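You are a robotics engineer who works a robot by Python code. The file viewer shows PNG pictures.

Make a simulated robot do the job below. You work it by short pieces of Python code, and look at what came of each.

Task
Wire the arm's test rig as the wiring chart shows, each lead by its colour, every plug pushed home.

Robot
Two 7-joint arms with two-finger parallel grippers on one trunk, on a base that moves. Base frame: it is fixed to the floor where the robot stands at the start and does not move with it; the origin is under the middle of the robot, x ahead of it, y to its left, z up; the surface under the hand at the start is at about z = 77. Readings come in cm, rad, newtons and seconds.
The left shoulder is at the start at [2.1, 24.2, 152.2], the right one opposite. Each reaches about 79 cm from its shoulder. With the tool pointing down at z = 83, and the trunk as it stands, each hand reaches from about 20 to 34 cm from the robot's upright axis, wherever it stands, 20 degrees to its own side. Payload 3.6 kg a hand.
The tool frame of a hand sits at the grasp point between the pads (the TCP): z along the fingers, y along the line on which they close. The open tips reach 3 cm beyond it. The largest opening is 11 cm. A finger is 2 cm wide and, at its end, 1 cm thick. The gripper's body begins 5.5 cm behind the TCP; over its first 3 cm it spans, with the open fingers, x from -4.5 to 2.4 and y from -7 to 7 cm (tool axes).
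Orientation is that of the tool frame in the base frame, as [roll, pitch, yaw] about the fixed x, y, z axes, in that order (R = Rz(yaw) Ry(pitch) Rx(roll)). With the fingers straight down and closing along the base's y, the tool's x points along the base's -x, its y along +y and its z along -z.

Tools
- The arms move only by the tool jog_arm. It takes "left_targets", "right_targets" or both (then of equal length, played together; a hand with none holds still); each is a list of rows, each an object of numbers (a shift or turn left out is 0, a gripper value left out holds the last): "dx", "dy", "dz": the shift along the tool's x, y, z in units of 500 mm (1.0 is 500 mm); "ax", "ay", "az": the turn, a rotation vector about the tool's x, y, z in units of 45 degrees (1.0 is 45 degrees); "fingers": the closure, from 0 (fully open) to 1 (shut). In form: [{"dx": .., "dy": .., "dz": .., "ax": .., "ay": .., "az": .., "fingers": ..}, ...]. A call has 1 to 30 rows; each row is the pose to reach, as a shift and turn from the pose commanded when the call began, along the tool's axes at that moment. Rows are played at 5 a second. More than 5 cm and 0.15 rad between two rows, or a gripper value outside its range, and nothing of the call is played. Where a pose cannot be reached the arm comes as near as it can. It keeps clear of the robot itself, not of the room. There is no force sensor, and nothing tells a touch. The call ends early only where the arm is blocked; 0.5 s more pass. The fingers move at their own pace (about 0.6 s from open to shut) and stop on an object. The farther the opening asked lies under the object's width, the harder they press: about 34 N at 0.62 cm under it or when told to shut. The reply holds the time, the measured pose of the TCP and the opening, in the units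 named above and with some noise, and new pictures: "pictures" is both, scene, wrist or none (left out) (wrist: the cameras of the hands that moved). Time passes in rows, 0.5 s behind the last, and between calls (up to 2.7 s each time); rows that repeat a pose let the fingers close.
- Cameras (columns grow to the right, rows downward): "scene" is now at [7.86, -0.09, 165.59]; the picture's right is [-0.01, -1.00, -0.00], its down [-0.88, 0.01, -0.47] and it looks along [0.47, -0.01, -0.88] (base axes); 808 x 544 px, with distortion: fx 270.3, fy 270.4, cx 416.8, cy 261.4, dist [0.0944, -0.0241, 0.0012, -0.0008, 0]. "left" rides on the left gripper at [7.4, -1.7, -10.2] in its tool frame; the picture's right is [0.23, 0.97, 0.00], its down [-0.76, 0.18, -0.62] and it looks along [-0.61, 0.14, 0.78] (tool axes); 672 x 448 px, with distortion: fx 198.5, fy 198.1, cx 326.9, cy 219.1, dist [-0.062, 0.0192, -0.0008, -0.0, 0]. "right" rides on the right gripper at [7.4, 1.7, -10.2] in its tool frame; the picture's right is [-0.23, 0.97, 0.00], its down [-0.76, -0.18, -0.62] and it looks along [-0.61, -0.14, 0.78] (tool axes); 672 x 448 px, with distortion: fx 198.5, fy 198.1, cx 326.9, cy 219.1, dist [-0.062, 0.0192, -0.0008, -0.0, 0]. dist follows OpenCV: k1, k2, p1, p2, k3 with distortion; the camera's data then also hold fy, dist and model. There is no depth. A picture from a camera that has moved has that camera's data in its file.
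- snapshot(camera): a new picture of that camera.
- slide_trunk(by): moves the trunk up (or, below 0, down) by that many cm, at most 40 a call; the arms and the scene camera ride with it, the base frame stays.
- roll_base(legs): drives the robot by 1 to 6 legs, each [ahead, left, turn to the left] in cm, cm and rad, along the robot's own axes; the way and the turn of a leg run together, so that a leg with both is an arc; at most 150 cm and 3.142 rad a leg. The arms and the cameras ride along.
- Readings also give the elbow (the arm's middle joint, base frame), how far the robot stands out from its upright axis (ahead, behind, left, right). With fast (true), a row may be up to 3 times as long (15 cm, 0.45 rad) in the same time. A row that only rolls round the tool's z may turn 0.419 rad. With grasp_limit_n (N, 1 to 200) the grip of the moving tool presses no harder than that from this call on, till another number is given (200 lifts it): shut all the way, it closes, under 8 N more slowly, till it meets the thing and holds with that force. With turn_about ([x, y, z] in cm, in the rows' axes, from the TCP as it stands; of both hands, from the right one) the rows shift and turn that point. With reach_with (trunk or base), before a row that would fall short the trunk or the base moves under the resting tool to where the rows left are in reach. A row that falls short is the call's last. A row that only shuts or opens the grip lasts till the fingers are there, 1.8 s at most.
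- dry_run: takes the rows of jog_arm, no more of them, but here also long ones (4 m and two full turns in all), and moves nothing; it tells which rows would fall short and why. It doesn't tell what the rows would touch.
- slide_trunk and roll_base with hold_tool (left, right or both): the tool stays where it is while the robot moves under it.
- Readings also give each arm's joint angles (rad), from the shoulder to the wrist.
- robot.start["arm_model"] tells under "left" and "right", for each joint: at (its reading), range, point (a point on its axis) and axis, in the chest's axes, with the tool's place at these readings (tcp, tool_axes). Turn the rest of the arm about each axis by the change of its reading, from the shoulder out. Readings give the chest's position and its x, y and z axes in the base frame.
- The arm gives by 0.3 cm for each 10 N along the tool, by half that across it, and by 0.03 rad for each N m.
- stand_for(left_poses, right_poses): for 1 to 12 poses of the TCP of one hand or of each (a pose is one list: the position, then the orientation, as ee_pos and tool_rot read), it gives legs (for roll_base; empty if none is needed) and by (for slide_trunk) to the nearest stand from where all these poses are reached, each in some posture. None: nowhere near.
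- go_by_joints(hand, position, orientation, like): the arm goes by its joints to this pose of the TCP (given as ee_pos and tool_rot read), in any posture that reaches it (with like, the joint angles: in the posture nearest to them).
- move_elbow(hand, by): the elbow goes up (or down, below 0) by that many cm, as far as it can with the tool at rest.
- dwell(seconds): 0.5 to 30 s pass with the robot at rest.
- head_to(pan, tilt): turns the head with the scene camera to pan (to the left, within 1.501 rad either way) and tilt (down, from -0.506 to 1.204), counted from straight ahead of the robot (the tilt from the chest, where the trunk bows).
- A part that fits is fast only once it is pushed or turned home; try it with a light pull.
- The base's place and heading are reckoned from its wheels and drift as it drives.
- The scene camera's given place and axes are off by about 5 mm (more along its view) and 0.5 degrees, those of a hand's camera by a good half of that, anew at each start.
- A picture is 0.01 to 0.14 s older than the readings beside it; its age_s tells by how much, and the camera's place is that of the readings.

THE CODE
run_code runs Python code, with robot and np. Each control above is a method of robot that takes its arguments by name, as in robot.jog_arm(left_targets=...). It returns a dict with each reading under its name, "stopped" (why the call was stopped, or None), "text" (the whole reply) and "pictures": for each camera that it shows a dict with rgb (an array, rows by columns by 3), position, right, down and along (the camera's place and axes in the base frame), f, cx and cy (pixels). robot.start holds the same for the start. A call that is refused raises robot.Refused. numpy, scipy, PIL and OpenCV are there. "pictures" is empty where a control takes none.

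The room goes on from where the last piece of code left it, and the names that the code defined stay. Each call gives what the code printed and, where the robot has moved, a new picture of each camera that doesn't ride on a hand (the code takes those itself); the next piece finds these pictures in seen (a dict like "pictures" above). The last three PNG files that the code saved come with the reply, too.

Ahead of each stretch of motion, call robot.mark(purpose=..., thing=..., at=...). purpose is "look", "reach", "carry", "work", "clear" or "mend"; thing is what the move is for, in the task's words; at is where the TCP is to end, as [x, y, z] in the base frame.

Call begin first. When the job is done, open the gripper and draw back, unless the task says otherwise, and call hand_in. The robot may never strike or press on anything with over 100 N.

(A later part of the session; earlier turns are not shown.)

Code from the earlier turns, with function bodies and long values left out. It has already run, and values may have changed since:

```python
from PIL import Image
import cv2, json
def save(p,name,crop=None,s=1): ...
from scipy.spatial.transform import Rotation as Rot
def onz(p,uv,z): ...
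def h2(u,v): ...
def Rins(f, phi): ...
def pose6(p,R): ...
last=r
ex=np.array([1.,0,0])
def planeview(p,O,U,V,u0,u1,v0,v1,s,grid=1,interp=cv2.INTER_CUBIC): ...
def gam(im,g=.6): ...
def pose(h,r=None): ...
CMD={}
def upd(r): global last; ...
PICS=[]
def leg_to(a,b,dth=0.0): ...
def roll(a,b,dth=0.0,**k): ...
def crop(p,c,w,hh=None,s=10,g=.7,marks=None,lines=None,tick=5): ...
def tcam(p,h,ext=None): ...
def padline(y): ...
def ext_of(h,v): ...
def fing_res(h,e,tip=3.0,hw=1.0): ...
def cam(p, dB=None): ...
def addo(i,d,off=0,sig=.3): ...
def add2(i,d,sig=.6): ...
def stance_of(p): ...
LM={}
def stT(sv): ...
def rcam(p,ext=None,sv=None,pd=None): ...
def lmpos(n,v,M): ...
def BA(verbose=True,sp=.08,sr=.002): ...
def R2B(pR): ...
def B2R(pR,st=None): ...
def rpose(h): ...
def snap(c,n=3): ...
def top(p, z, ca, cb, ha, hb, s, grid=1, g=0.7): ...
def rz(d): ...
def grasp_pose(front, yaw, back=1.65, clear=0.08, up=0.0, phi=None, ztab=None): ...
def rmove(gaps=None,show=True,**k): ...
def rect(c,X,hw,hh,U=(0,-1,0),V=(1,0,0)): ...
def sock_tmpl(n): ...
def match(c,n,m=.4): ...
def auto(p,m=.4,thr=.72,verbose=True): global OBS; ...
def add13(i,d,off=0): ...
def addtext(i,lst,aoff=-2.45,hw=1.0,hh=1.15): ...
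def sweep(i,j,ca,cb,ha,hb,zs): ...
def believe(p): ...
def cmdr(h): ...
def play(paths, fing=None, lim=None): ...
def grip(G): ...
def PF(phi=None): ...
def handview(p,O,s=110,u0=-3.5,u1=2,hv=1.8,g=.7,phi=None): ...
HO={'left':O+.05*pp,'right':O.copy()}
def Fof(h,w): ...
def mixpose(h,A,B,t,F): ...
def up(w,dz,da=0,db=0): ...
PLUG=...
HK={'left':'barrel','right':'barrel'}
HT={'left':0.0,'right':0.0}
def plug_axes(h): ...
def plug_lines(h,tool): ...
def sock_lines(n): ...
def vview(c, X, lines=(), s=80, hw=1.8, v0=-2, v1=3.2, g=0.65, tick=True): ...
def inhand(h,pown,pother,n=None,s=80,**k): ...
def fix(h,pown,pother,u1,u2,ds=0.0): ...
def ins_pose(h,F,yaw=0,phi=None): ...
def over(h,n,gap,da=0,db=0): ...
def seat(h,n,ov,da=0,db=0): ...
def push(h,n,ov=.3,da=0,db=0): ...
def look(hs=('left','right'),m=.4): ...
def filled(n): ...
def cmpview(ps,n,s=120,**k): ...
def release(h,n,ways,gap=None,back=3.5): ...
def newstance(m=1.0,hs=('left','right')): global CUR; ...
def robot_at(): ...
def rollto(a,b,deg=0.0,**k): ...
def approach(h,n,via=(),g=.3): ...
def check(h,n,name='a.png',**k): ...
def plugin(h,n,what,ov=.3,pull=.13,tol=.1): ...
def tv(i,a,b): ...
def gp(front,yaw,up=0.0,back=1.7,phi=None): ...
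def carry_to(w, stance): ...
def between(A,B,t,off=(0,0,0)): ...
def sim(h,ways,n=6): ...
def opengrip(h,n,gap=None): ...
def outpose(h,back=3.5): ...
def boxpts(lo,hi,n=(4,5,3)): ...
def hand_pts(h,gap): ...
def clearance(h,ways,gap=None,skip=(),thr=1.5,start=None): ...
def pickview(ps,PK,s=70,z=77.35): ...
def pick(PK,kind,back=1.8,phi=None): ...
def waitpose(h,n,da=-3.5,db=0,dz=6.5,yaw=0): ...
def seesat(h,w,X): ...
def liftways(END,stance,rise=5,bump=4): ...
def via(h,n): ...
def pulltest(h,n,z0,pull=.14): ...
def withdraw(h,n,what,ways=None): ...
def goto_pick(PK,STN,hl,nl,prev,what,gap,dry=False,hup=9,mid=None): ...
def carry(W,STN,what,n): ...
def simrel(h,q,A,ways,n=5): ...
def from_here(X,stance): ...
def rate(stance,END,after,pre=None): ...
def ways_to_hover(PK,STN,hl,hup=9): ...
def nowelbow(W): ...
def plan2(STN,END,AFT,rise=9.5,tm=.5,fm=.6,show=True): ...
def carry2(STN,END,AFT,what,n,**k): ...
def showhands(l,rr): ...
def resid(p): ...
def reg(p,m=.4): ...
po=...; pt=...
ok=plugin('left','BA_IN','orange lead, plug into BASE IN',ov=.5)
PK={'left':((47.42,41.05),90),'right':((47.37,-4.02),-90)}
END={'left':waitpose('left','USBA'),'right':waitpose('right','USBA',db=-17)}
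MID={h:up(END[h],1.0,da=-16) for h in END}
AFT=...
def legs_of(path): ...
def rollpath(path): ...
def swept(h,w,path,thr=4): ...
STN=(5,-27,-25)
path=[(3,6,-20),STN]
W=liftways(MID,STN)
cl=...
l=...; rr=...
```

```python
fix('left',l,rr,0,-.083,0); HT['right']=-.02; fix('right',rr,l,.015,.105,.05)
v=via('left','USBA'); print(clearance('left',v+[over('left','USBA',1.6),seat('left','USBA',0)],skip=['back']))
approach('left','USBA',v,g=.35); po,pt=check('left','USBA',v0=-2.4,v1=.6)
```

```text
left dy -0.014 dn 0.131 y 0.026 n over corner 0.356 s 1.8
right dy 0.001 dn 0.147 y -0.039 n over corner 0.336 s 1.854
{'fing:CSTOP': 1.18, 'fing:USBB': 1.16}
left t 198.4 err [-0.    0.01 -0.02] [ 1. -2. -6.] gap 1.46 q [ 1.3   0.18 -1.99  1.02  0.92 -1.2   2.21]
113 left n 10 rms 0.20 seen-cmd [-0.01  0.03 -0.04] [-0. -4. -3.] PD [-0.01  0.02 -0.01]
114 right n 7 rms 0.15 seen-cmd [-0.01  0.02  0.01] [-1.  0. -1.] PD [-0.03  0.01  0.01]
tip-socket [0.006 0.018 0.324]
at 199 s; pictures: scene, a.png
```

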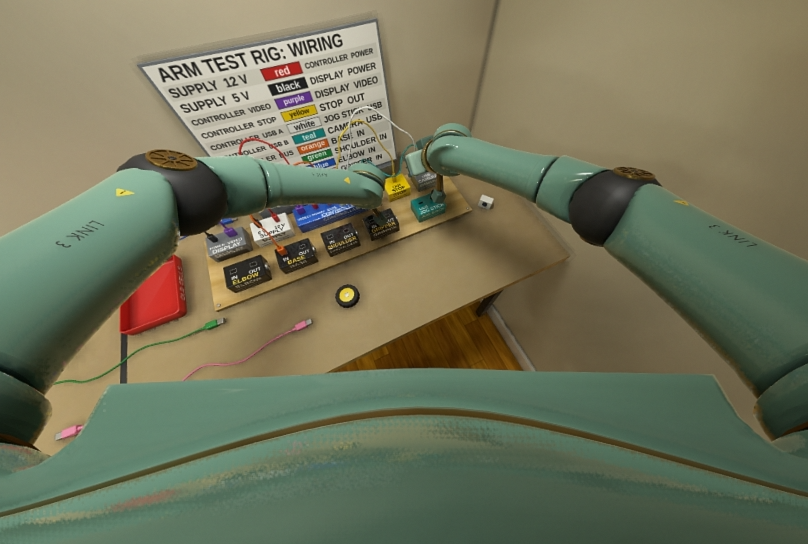

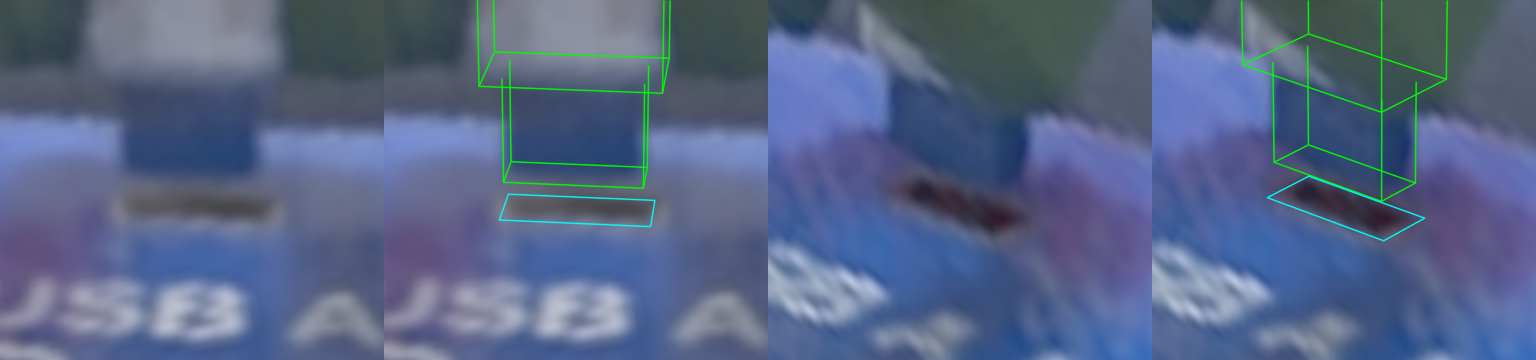

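```python
fix('left',po,pt,-.02,0)
ok=plugin('left','USBA','white lead, plug into CONTROLLER USB A',ov=.5); print(ok); Image.open('a.png').save('b.png')
w=[waitpose('left','JOG',da=.5,db=16,yaw=-12)]; print(clearance('left',[outpose('left')]+w,2.3,skip=['USBA']),*sim('left',[R2B(x) for x in [outpose('left')]+w]),seesat('left',w[0],LM['JOG']))
v=[over('right','JOG',4.2,da=1.0)]; cl=clearance('right',v+[over('right','JOG',1.6),seat('right','JOG',0)],2.3,skip=['front']); print(cl,*sim('right',[R2B(x) for x in v+[seat('right','JOG',0)]]))
if ok and min(cl.values(),default=9)>.6:
    withdraw('left','USBA','white lead',w)
    robot.mark(purpose='carry',thing='white lead',at=R2B(seat('right','JOG',0))[0].tolist())
    approach('right','JOG',v,g=.35); po,pt=check('right','JOG',v0=-2.4,v1=.6)
```

```text
left dy 0.023 dn -0.028 y 0.049 n over corner 0.328 s 1.8
left t 200.2 read-cmd [-0.29 -0.04  0.61] [ 5. -0. -2.] gap 1.46
115 left n 7 rms 0.15 seen-cmd [-0.19 -0.06  0.51] [ 4. -1.  0.] PD [ 0.1  -0.02 -0.1 ]
PUSH F-socket [-0.019 -0.051  0.014]
left t 200.9 read-cmd [-0.1  -0.04 -0.  ] [ 1.  9. -8.] gap 1.46
116 left n 8 rms 0.18 seen-cmd [-0.   -0.04 -0.1 ] [ 2.  6. -3.] PD [ 0.1 -0.  -0.1]
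PULL F-socket [-0.02  -0.038  0.012] rise -0.002
True
{'fing:back': 1.24, 'fing:CSTOP': 0.78, 'fing:CSTOPcable': 1.38, 'fing:USBB': 0.71, 'fing:USBBcable': 1.31} q [ 1.42  0.37 -2.04  1.67  0.89 -1.5   2.43] margin 0.53 q6max -1.19 err 0.000 elbow b -17..-11 z>116 [[161.0, 84.0]]
{'fing:stick': 1.05} q [ 0.99  0.25 -1.49  1.13  0.56 -0.72  1.12] margin 0.55 q6max -0.72 err 0.000 elbow b -68..-64 z>109
left t 202.3 read-cmd [-0.03 -0.02 -0.  ] [ 3. 12. -5.] gap 2.29
left t 203.7 err [-0.06  0.07  0.23] [-0.  5. -9.] gap 2.29 q [ 1.43  0.38 -2.04  1.68  0.9  -1.5   2.43]
right t 205.4 err [-0.07 -0.05  0.09] [ 0.  0. -7.] gap 1.49 q [ 1.01  0.28 -1.49  1.2   0.58 -0.78  1.14]
117 left n 24 rms 0.16 seen-cmd [-0.05  0.05  0.08] [ 1.  2. -3.] PD [-0.01 -0.01 -0.14]
118 right n 8 rms 0.24 seen-cmd [-0.19 -0.01  0.09] [-0.  0. -8.] PD [-0.12  0.04 -0.  ]
tip-socket [-0.195 -0.031  0.438]
at 205 s; pictures: scene, b.png, a.png
```

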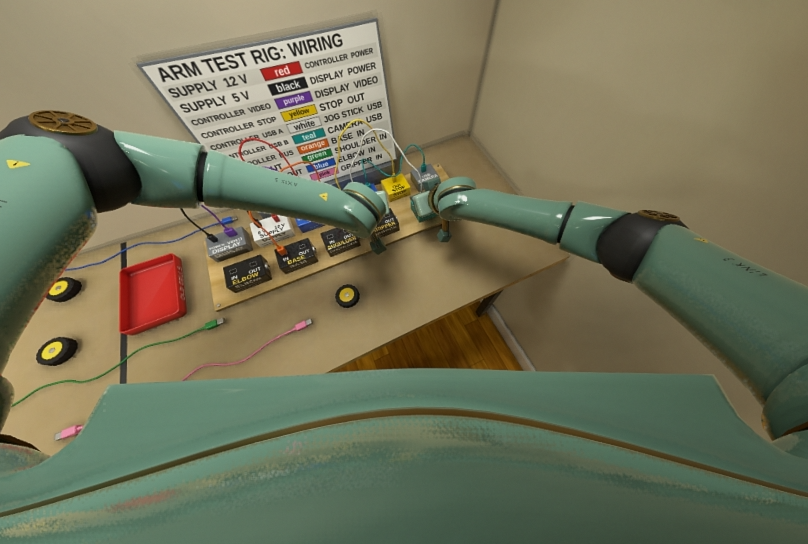

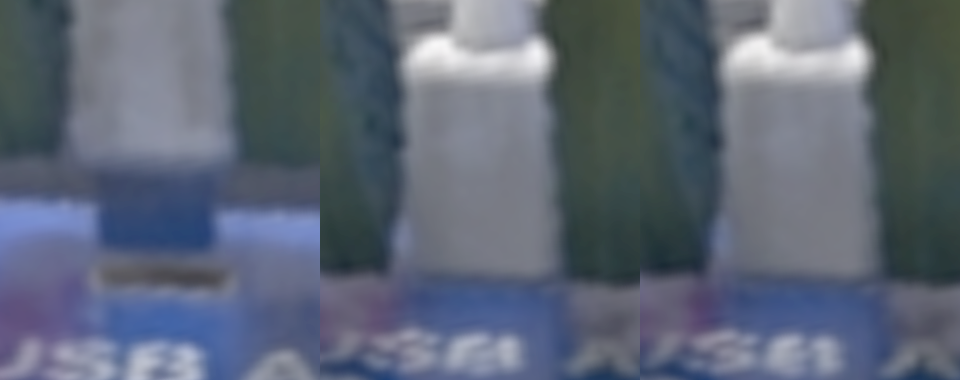

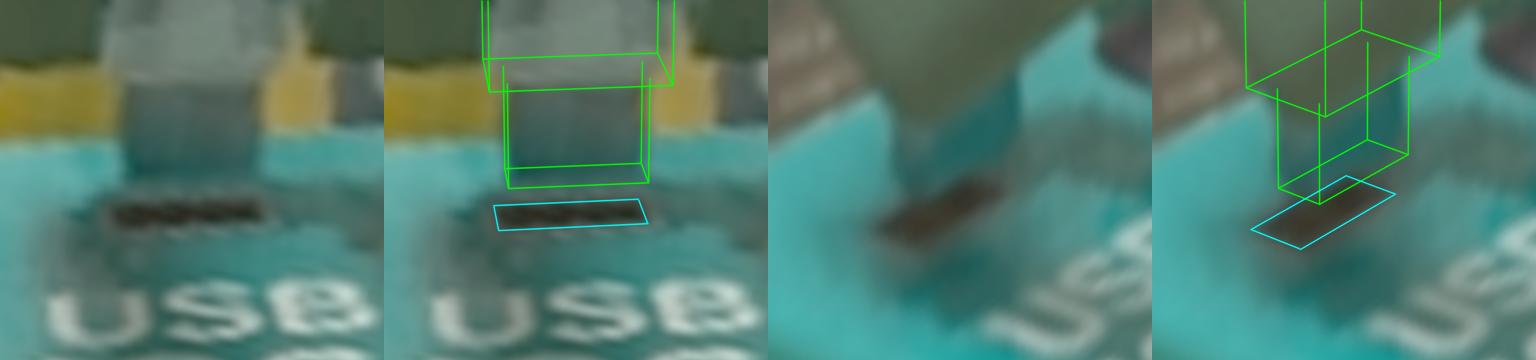

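```python
def push(h,n,ov=.3,da=0,db=0):
    sl=PLUG[HK[h]]['sl']; g0=(Fof(h,cmdr(h))-LM[n]); pre=[-sl-min(.25,max(g0[2]-sl,.12))] if np.hypot(*g0[:2])>.1 else []
    return play({h:[seat(h,n,o,da,db) for o in pre+[-sl-.12,-sl+.1,-sl*.6,-sl*.3,0,ov*.6,ov]]})
fix('right',po,pt,-.005,-.015)
ok=plugin('right','JOG','white lead, plug into JOG STICK USB',ov=.5,pull=.19); print(ok)
```

```text
right dy 0.003 dn -0.017 y -0.036 n over corner 0.319 s 1.854
right t 207.2 read-cmd [-0.15 -0.01  0.5 ] [-1. -6.  1.] gap 1.49
119 right n 7 rms 0.21 seen-cmd [-0.14  0.01  0.52] [-2. -6. -0.] PD [0.01 0.02 0.02]
PUSH F-socket [0.04  0.    0.033]
right t 207.9 read-cmd [ 0.05 -0.02 -0.16] [1. 3. 5.] gap 1.49
120 right n 7 rms 0.32 seen-cmd [ 0.08 -0.01 -0.16] [-0.  3.  3.] PD [0.03 0.01 0.  ]
PULL F-socket [ 0.07  -0.006  0.024] rise -0.009
True
at 208 s; pictures: scene, a.png
```

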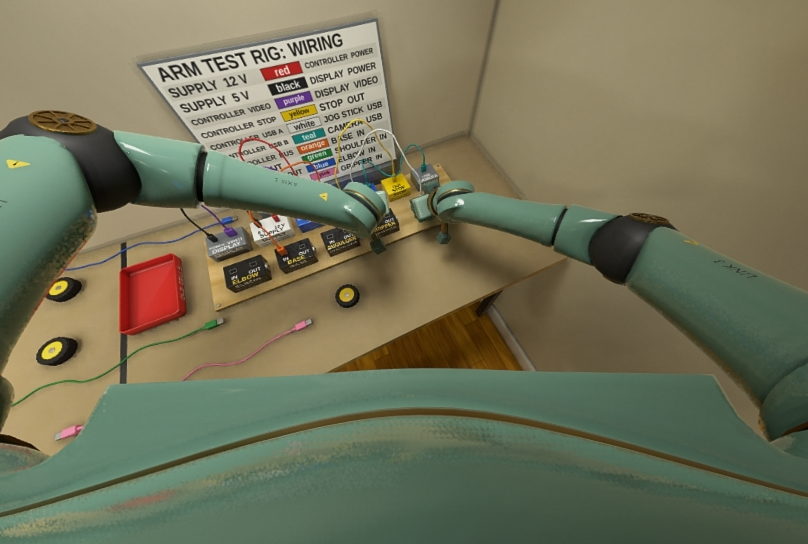

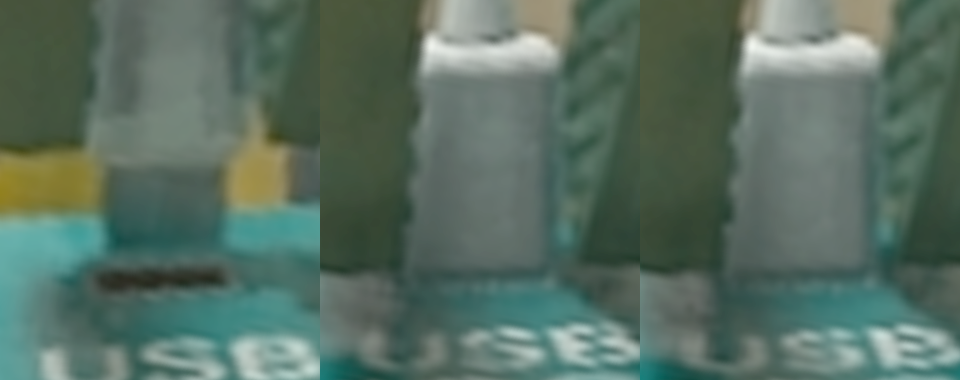

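```python
robot.mark(purpose='work',thing='white lead, plug into JOG STICK USB',at=R2B(seat('right','JOG',0))[0].tolist())
play({'right':[seat('right','JOG',.3),seat('right','JOG',.6),seat('right','JOG',.8)]})
l,rr=look(); print(Fof('right',rcam(rr)['tool'])-LM['JOG'])
save(np.hstack([cmpview([PICS[119],rr],'JOG',s=100),cmpview([PICS[86]],'CAM',s=100),cmpview([PICS[115]],'USBA',s=100)]),'a.png')
save(np.hstack([crop(p,(352,196),60,50,10,.6) for p in(PICS[119],rr,PICS[86])])[::-1,::-1],'b.png')
```

```text
right t 208.8 read-cmd [-0.24 -0.02  0.79] [ 1. -5.  2.] gap 1.49
121 left n 23 rms 0.15 seen-cmd [-0.33  0.06  0.22] [ 1. -2. -4.] PD [-0.09  0.04 -0.04]
122 right n 7 rms 0.22 seen-cmd [-0.23 -0.    0.8 ] [-0. -5.  1.] PD [0.02 0.01 0.01]
[0.056 0.    0.015]
at 209 s; pictures: scene, a.png, b.png
```

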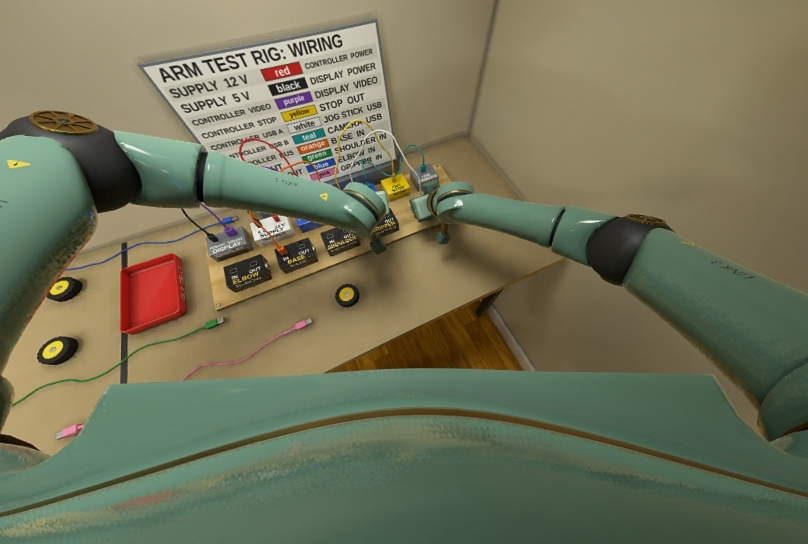

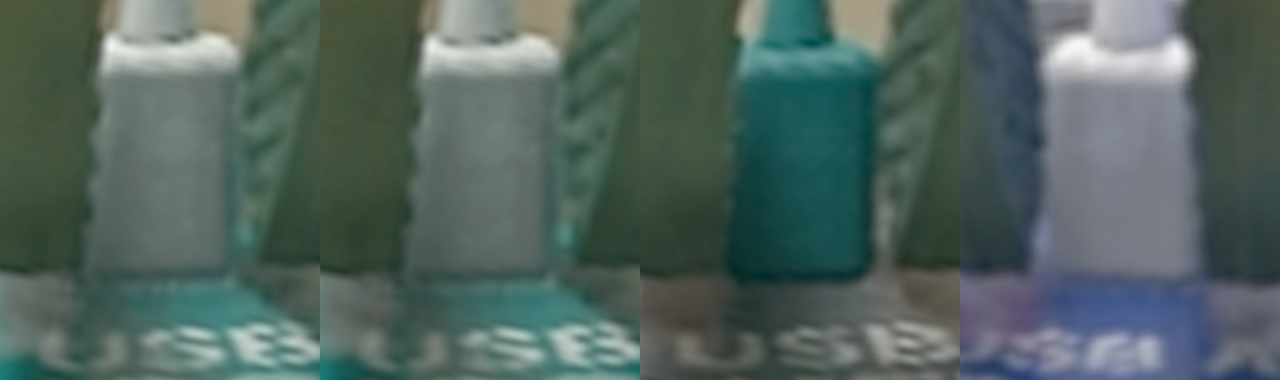

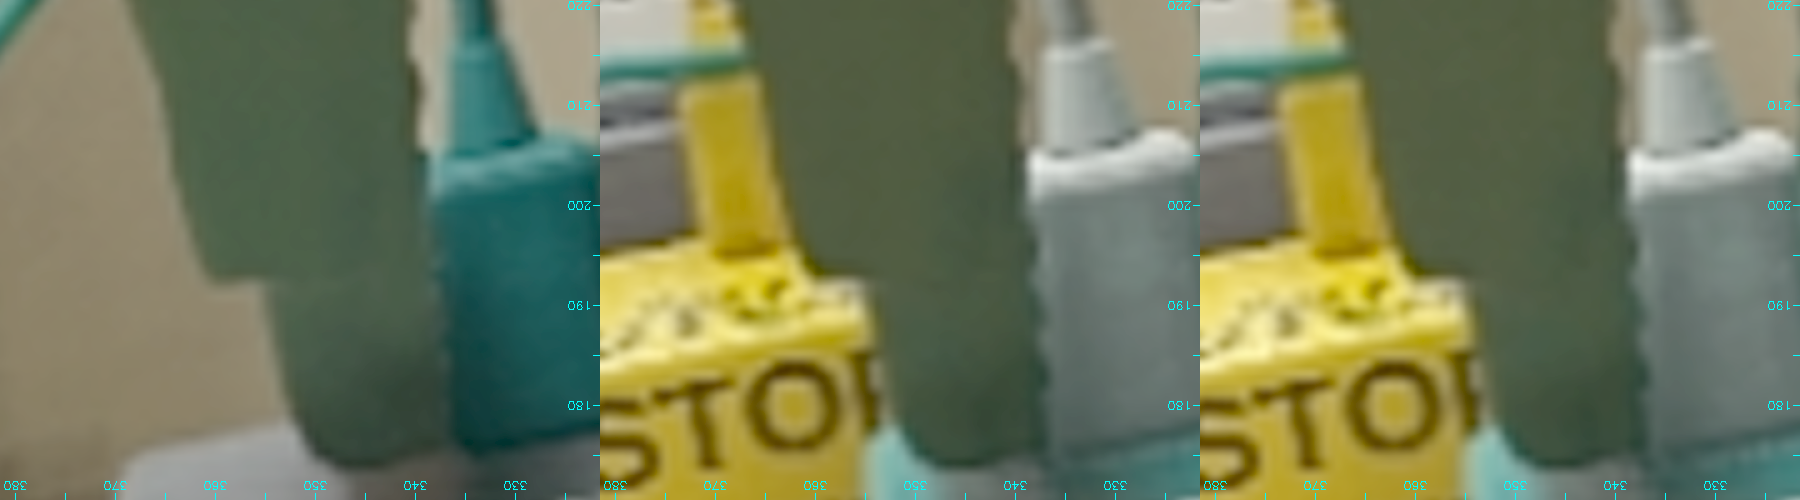

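```python
x0,y0,th=last['robot x, y, heading']; Qb=Rot.from_euler('z',th).as_matrix()
def probe(x,z):
    R=Qb@Rins(ex,np.radians(1)); r=robot.stand_for(left_poses=[pose6(Qb@[x,24.2,z]+[x0,y0,0],R)]); return r.get('legs'),r.get('by')
print(probe(70,128))
for z in [128,118,108,98,88]:
    res=[]
    for x in [78,81,84,87,90,93,96,100,105]:
        lg,by=probe(x,z); res.append((x,by if not lg else 'L'))
        if lg: break
    print(z,res)
def tv(i,a,b,z=77.7): 
    im=top(PICS[i],z,a,b,5,7,40); cv2.putText(im,str(i),(300,240),0,.6,(255,255,255),1); return im
save(np.hstack([tv(105,80,37),tv(6,79,-4),tv(2,79,-4)]),'a.png')
save(np.hstack([top(PICS[105],77.2,70,38,17,16,22,grid=2),top(PICS[106],77.2,70,0,17,16,22,grid=2)]),'b.png')
```

```text
([], 0.0)
128 [(78, 'L')]
118 [(78, 'L')]
108 [(78, -20.0), (81, 'L')]
98 [(78, -20.0), (81, -30.0), (84, 'L')]
88 [(78, -30.0), (81, -30.0), (84, 'L')]
at 209 s; pictures: scene, a.png, b.png
```

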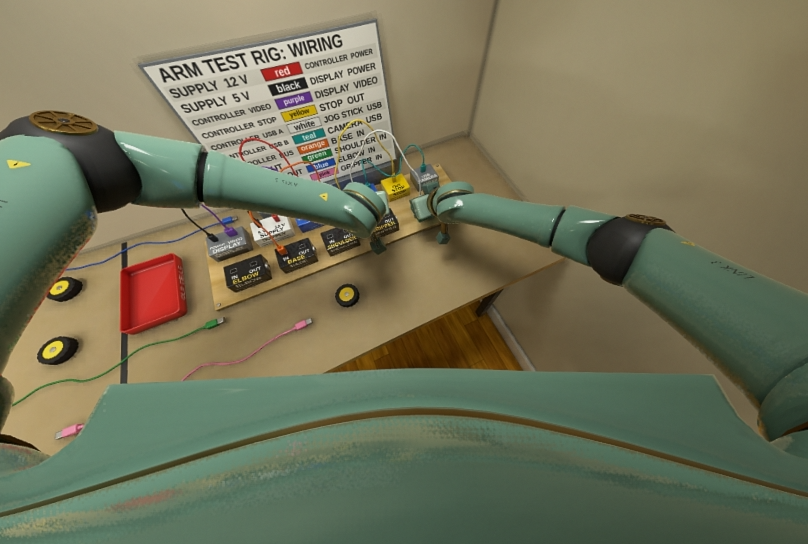

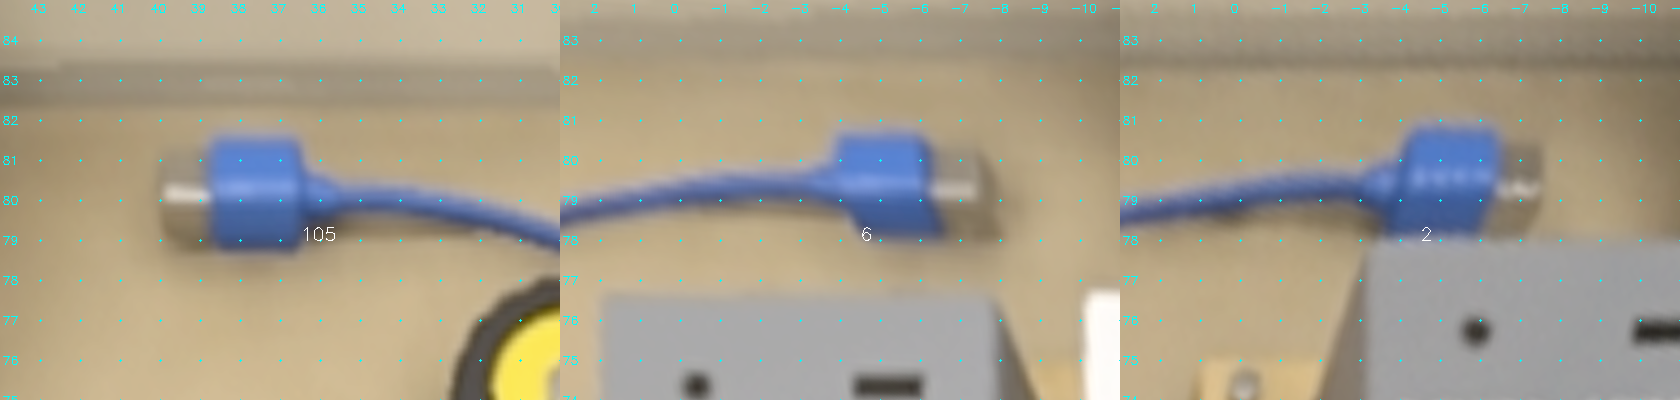

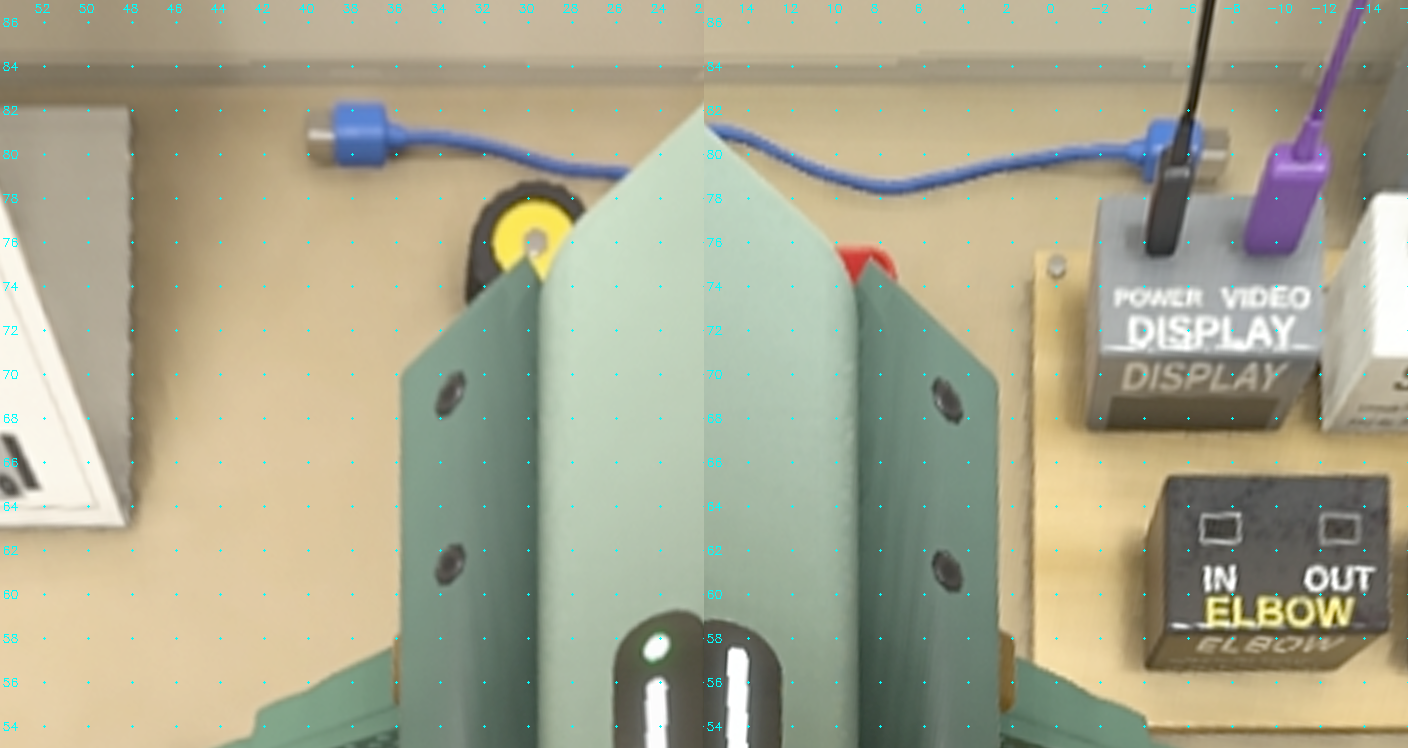

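```python
def robocam(p):
    c=cam(p); x,y,th=p['rd']['robot x, y, heading']; Q=Rot.from_euler('z',th).as_matrix()
    c['position']=Q.T@(c['position']-[x,y,0]); 
    for k in('right','down','along'): c[k]=Q.T@c[k]
    return c
c1=robocam(PICS[1]); print('wheels',onz(c1,[h2(815,100),h2(842,145),h2(835,42),h2(1013,207),h2(1070,197)],8).round(0).tolist())
c0=robocam(PICS[0]); print(onz(c0,[h2(350,155),h2(405,175),h2(590,80)],8).round(0).tolist())
ids=[3,28,44,72,90,76,94,30,12]
ims=[]
for i in ids:
    c=robocam(PICS[i]); im=gam(PICS[i]['rgb'],.7).copy(); print(i,c['position'].round(0))
    cv2.putText(im,str(i),(20,40),0,1,(255,255,255),2); ims.append(im)
save(np.vstack([np.hstack(ims[k:k+3]) for k in(0,3,6)]),'a.png',None,.85)
```

```text
wheels [[12.0, -24.0, 8.0], [17.0, -16.0, 8.0], [4.0, -24.0, 8.0], [18.0, 18.0, 8.0], [14.0, 26.0, 8.0]]
[[13.0, -25.0, 8.0], [17.0, -18.0, 8.0], [9.0, 18.0, 8.0]]
3 [ 40. -19. 102.]
28 [ 34. -17. 101.]
44 [ 37. -17. 101.]
72 [ 51. -18. 101.]
90 [ 51. -18. 101.]
76 [ 50. -17. 102.]
94 [ 50. -17. 103.]
30 [ 34. -17.  92.]
12 [39. 17. 92.]
at 209 s; pictures: a.png
```

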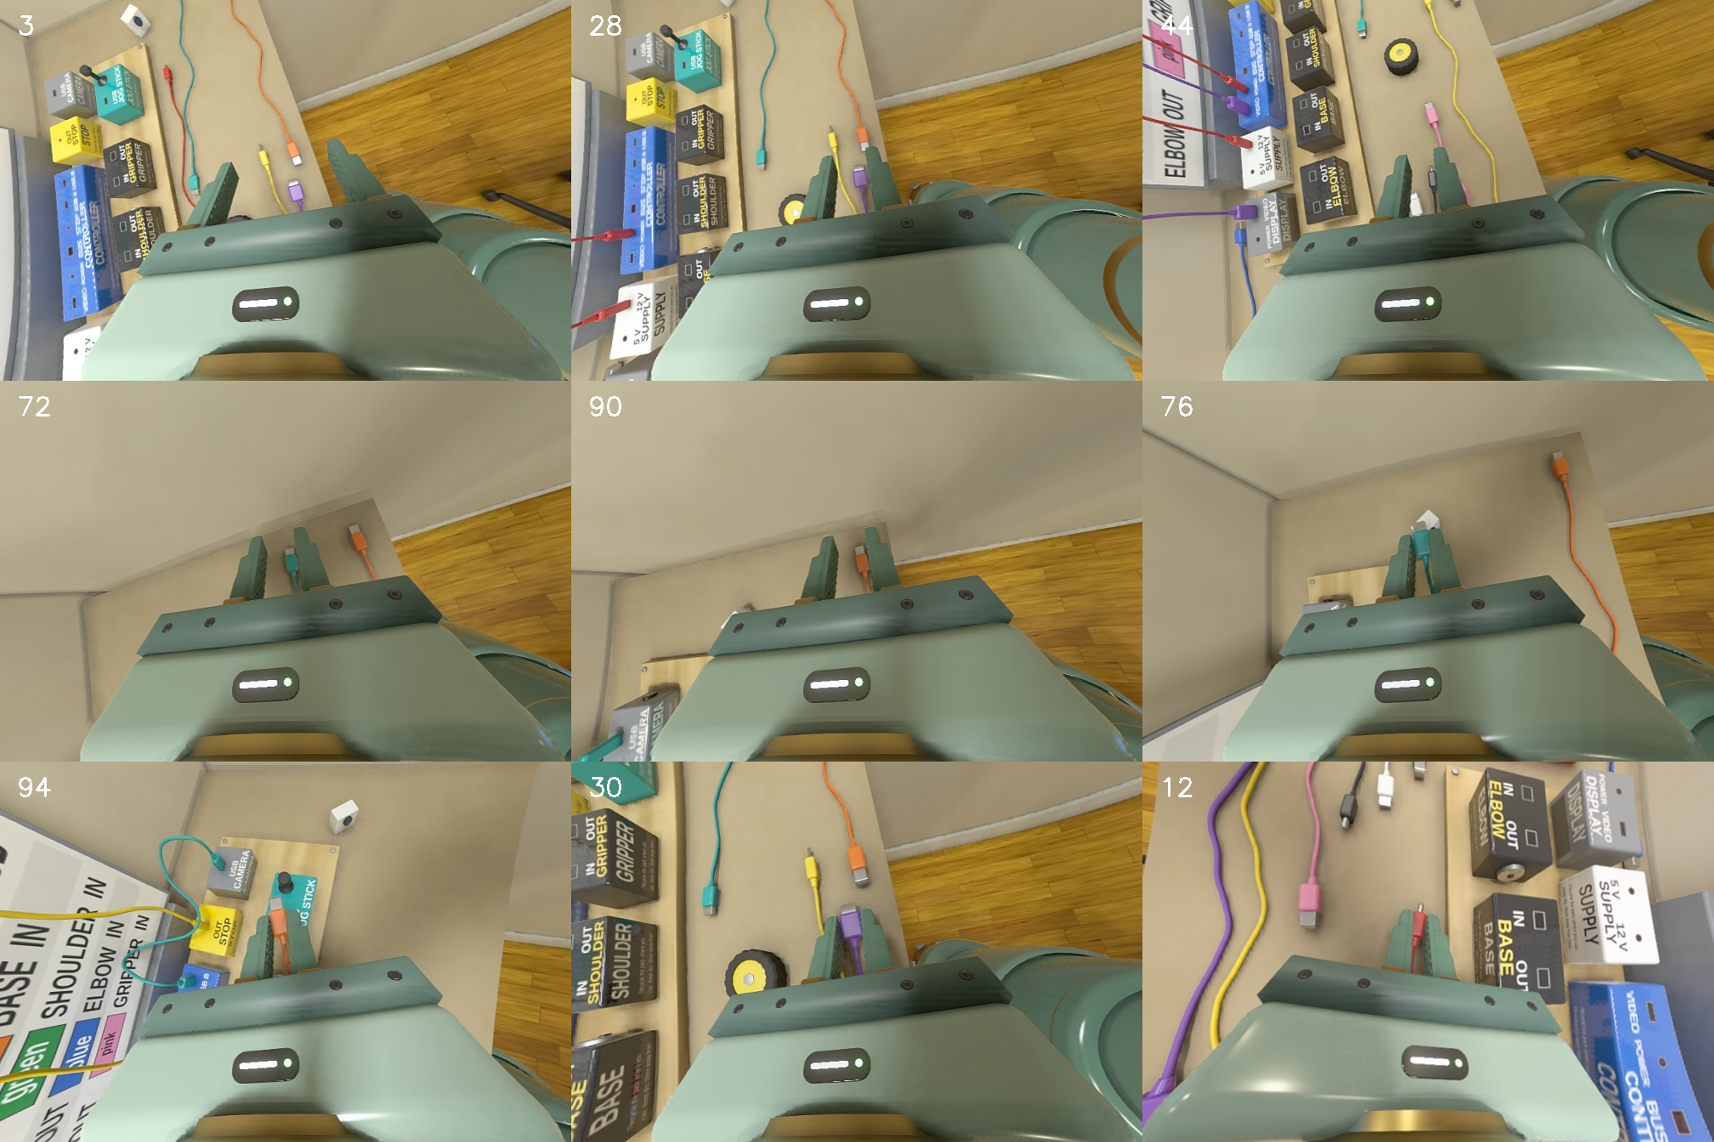

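```python
rows_=[]
for i in(44,30):
    c=robocam(PICS[i]); rows_.append(np.hstack([gam(planeview(c,[0,0,z],[0,-1,0],[1,0,0],-22,22,-20,30,9,5),.6) for z in(55,70,80,88)]))
save(np.vstack(rows_),'a.png')
```

```text
at 209 s; pictures: a.png
```

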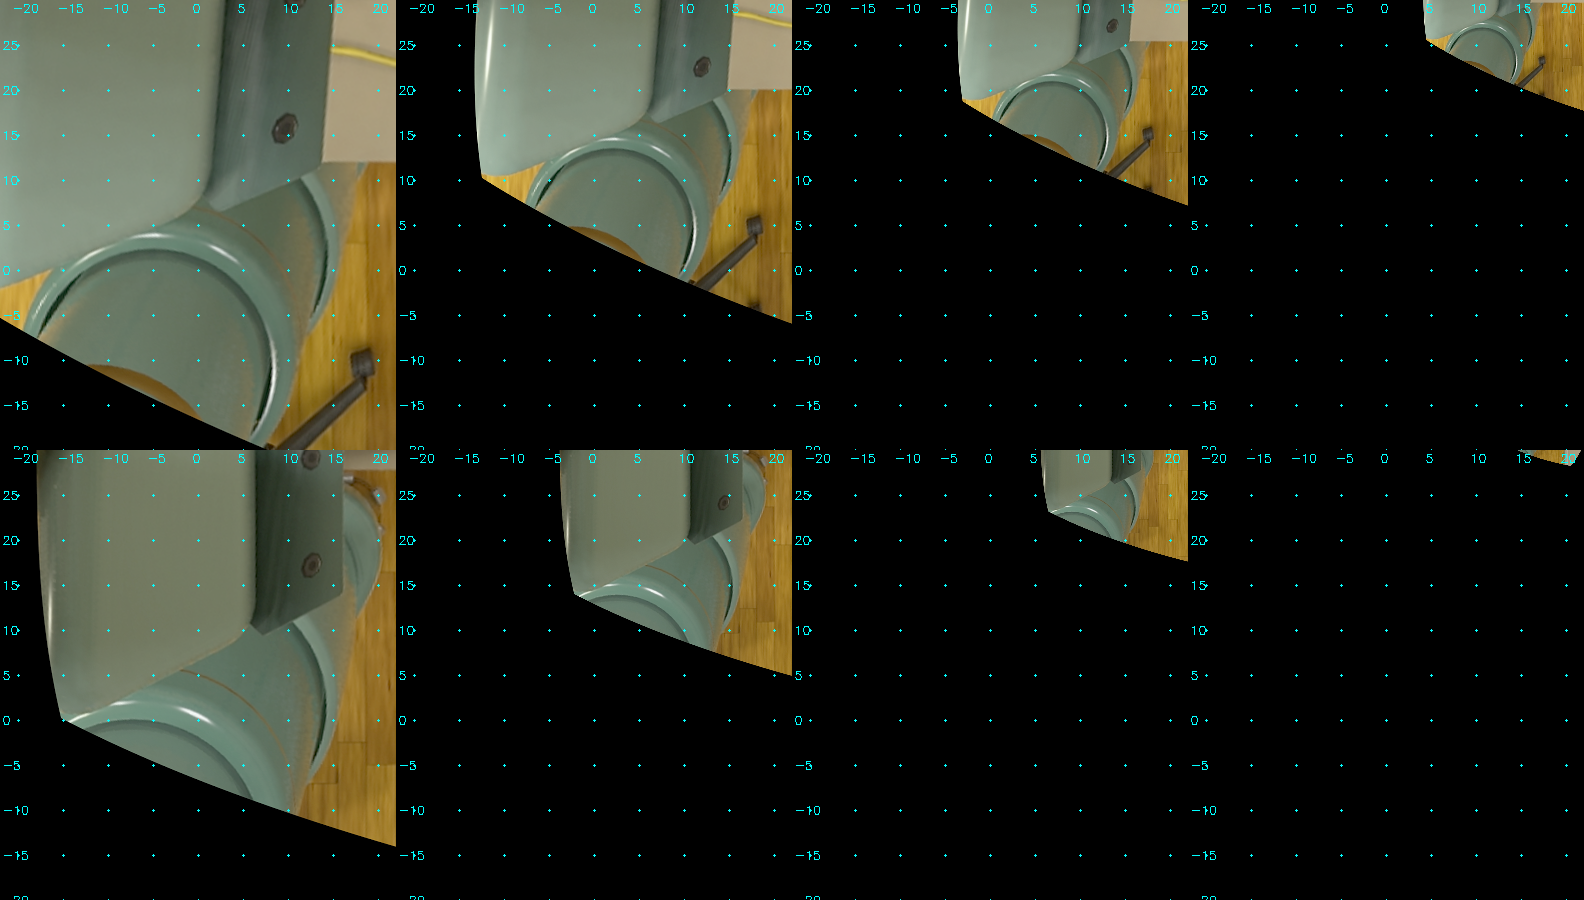

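```python
def tv(i,a,b,z=77.7): 
    im=top(PICS[i],z,a,b,2.5,3.5,50); cv2.putText(im,str(i),(300,240),0,.6,(255,255,255),1); return im
save(np.hstack([tv(105,50.7,45),tv(106,50.7,2),tv(43,41,27.5),tv(106,41.7,-15.5)]),'a.png')
PK={'left':((50.8,46.2),90),'right':((50.8,1.3),-83)}; STN=(11.5,23.7,0)
W=ways_to_hover(PK,STN,'right'); print(nowelbow(W),[clearance(h,W[h],2.3,skip=['JOG']) for h in W],[sim(h,[R2B(w) for w in W[h]]) for h in W])
path=[(3,-12,-3),STN]; print([swept(h,W[h][-1],path) for h in W]); print([w[0].round(0) for h in W for w in W[h]])
```

```text
-72.2 [{}, {'fing:front': 0.34, 'fing:stick': 1.05}] [['q [ 1.54  0.11 -2.35  1.54  2.05 -1.93  0.59] margin 0.22 q6max -1.41 err 0.000 elbow b -19..-11 z>120'], ['q [ 1.4   0.23 -2.15  1.62  1.93 -2.21  0.67] margin 0.42 q6max -0.72 err 0.000 elbow b -72..-66 z>109']]
[{}, {}]
[array([ 56., -37.,  91.]), array([ 53., -32.,  92.]), array([ 48., -26.,  89.]), array([ 55., -55.,  87.]), array([ 43., -58.,  92.]), array([ 32., -61.,  89.])]
at 209 s; pictures: a.png
```

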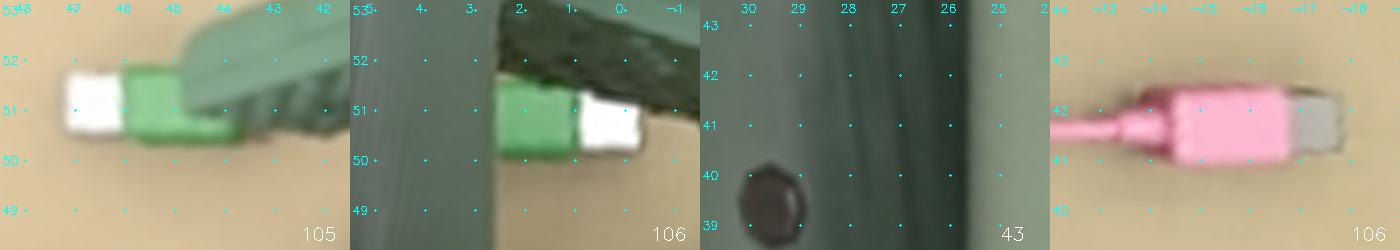

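```python
def goto_pick2(PK,path,hl,nl,prev,what,gap):
    STN=path[-1]; save_cmd=CMD[hl]; CMD[hl]=R2B(seat(hl,nl,-.03)); W=ways_to_hover(PK,STN,hl)
    cl=[clearance(h,W[h],skip=[nl] if h==hl else []) for h in W]+[swept(h,W[h][-1],path,3) for h in W]; CMD[hl]=save_cmd; print(cl)
    if any(v<.6 for c_ in cl for v in c_.values()): return None,None
    robot.mark(purpose='clear',thing=prev,at=R2B(W[hl][0])[0].tolist()); opengrip(hl,nl)
    robot.mark(purpose='reach',thing=what,at=R2B(gp(*PK['left']))[0].tolist())
    rmove(**W,frm='cmd',gaps={h:[last[h+'_finger_gap'],gap,gap] for h in W})
    rollpath(path); ps=newstance(); save(pickview(ps,PK),'a.png'); return ps
PK={'left':((51.1,46.0),90),'right':((50.75,.95),-83)}; STN=(11.5,23.5,0)
l,rr=goto_pick2(PK,[STN],'right','JOG','white lead','green lead',2.5)
```

```text
[{}, {'fing:front': 1.17, 'fing:stick': 1.45}, {}, {}]
right t 209.6 read-cmd [ 0.22 -0.09 -0.01] [-7.  1.  2.] gap 2.29
left t 214.4 err [-0.11 -0.1   0.29] [ 1.  9. -3.] gap 2.43 q [ 1.48  0.17 -2.23  1.55  2.04 -2.08  0.65]
right t 214.4 err [ 0.04 -0.02  0.14] [-3. -3. -0.] gap 2.48 q [ 1.4   0.25 -2.14  1.64  1.93 -2.23  0.69]
roll t 218.2 None [11.78 23.42  0.  ]
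few landmarks 123 0
123 left n 0 rms 0.00 PD [0. 0. 0.]
124 right n 16 rms 0.14 PD [-0.    0.02 -0.  ]
stance 15 [-0.418  1.161  0.028] robot [11.97 23.61 -0.  ]
at 218 s; pictures: scene, a.png
```

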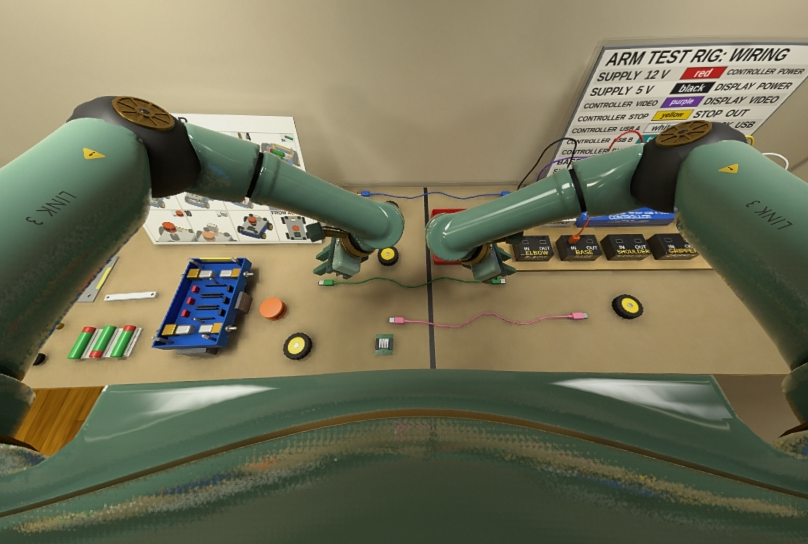

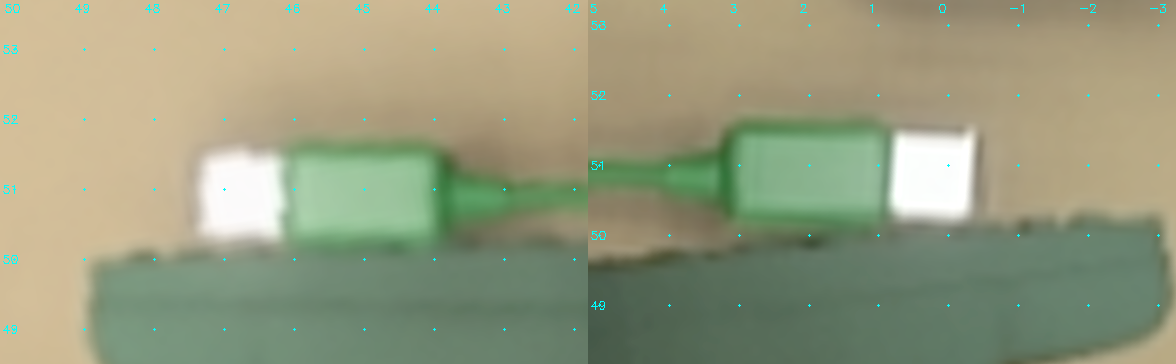

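```python
PK={'left':((50.88,46.05),90),'right':((50.87,.88),-84)}
print([clearance(h,[gp(*PK[h],up=3),gp(*PK[h],back=1.8)],skip=['table']) for h in PK])
l,rr=pick(PK,'bus',back=1.8); Image.open('a.png').save('b.png')
END={'left':waitpose('left','BA_OUT',da=-4),'right':waitpose('right','BA_OUT',da=-4,db=-17)}; STN=(2.5,-25,0); path=[(2.5,8,0),STN]
AFT={'left':[seat('left','BA_OUT',0),waitpose('left','SH_IN',da=-4.5,db=17)],'right':[seat('right','SH_IN',0)]}; rate(STN,END,AFT)
W=liftways(END,STN); print([clearance(h,W[h],skip=['table']) for h in W],[swept(h,W[h][-1],path) for h in W])
```

```text
[{}, {'fing:board': 0.84, 'body:tray': 0.5}]
left {} q [ 1.24  0.11 -2.23  1.26  1.82 -1.96  0.51] margin 0.33 q6max -1.96 err 0.000 elbow b 49..50 z>114
right {'fing:board': 0.84, 'body:tray': 0.5} q [ 1.16  0.17 -2.1   1.32  1.69 -2.09  0.51] margin 0.43 q6max -2.09 err 0.000 elbow b -6..-4 z>112
left t 220.2 read-cmd [ 0.13 -0.1   0.07] [0. 2. 6.] gap 1.38
right t 220.2 read-cmd [-0.1  -0.14  0.03] [-1.  1.  1.] gap 1.4
few landmarks 125 0
125 left n 0 rms 0.00 seen-cmd [ 0.13 -0.1   0.07] [0. 2. 6.] PD [0. 0. 0.]
126 right n 8 rms 0.23 seen-cmd [-0.01 -0.08  0.04] [-1.  0.  1.] PD [0.09 0.06 0.02]
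(2.5, -25, 0)  | l mar 0.39 q4 1.28 q6 -1.22 err 0.000 elb 2 | r mar 0.45 q4 1.27 q6 -1.25 err 0.000 elb -65
[{}, {'body:tray': 1.29}] [{'fing:BA_INcable': 3.27}, {'fing:BA_INcable': 3.27}]
at 220 s; pictures: scene, a.png, b.png
```

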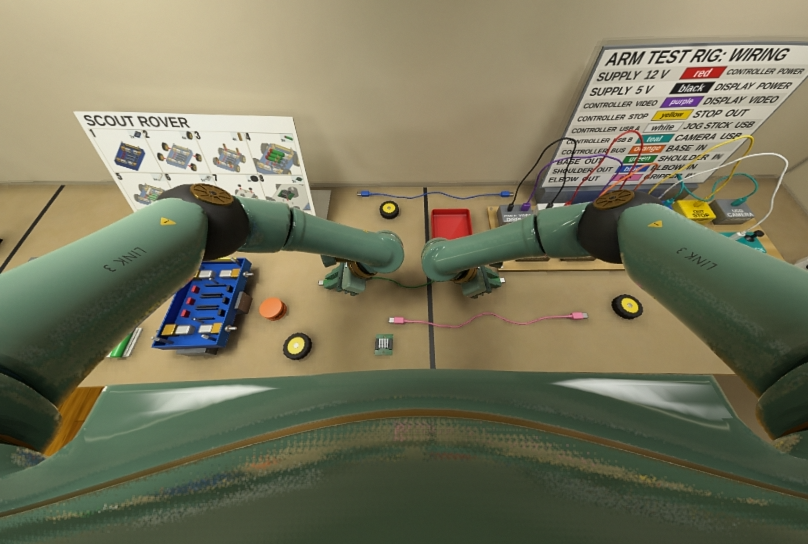

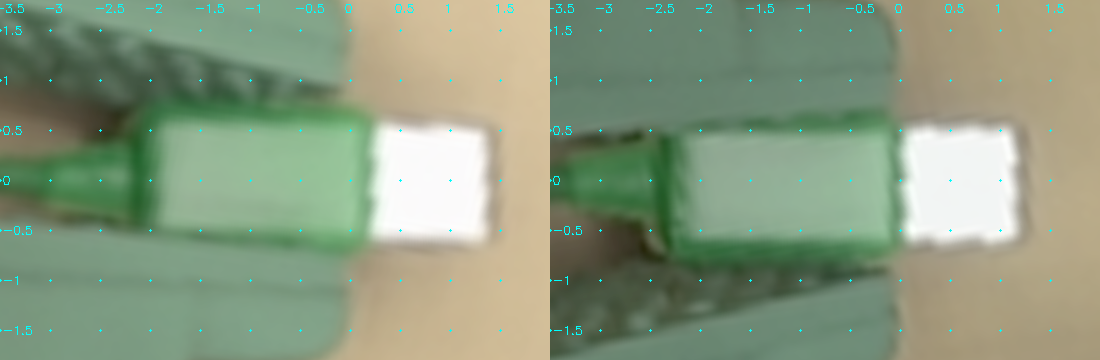

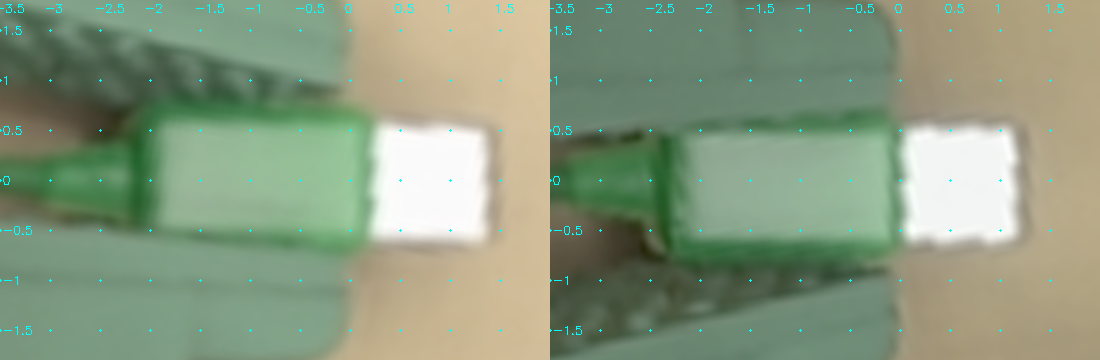

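```python
HO['left']=HO['left']+.12*plug_axes('left')[0]; HO['right']=HO['right']-.07*plug_axes('right')[0]
robot.mark(purpose='carry',thing='green lead',at=R2B(seat('left','BA_OUT',0))[0].tolist())
rmove(**W,frm='cmd'); rollpath(path); l,rr=newstance(); showhands(l,rr)
```

```text
left t 225.6 err [ 0.16 -0.08 -0.01] [ 4.  2. -2.] gap 1.37 q [ 1.24  0.29 -1.81  1.64  0.78 -1.53  2.16]
right t 225.6 err [ 0.01 -0.07 -0.02] [4. 2. 1.] gap 1.37 q [ 1.11  0.59 -1.65  1.81  0.64 -1.42  1.96]
roll t 229.7 None [  2.02 -25.08  -0.23]
127 left n 24 rms 0.12 PD [-0.07  0.07 -0.02]
128 right n 22 rms 0.15 PD [ 0.07 -0.   -0.04]
stance 16 [-0.509  1.232  0.031] robot [  1.92 -25.19  -0.02]
at 230 s; pictures: scene, a.png
```

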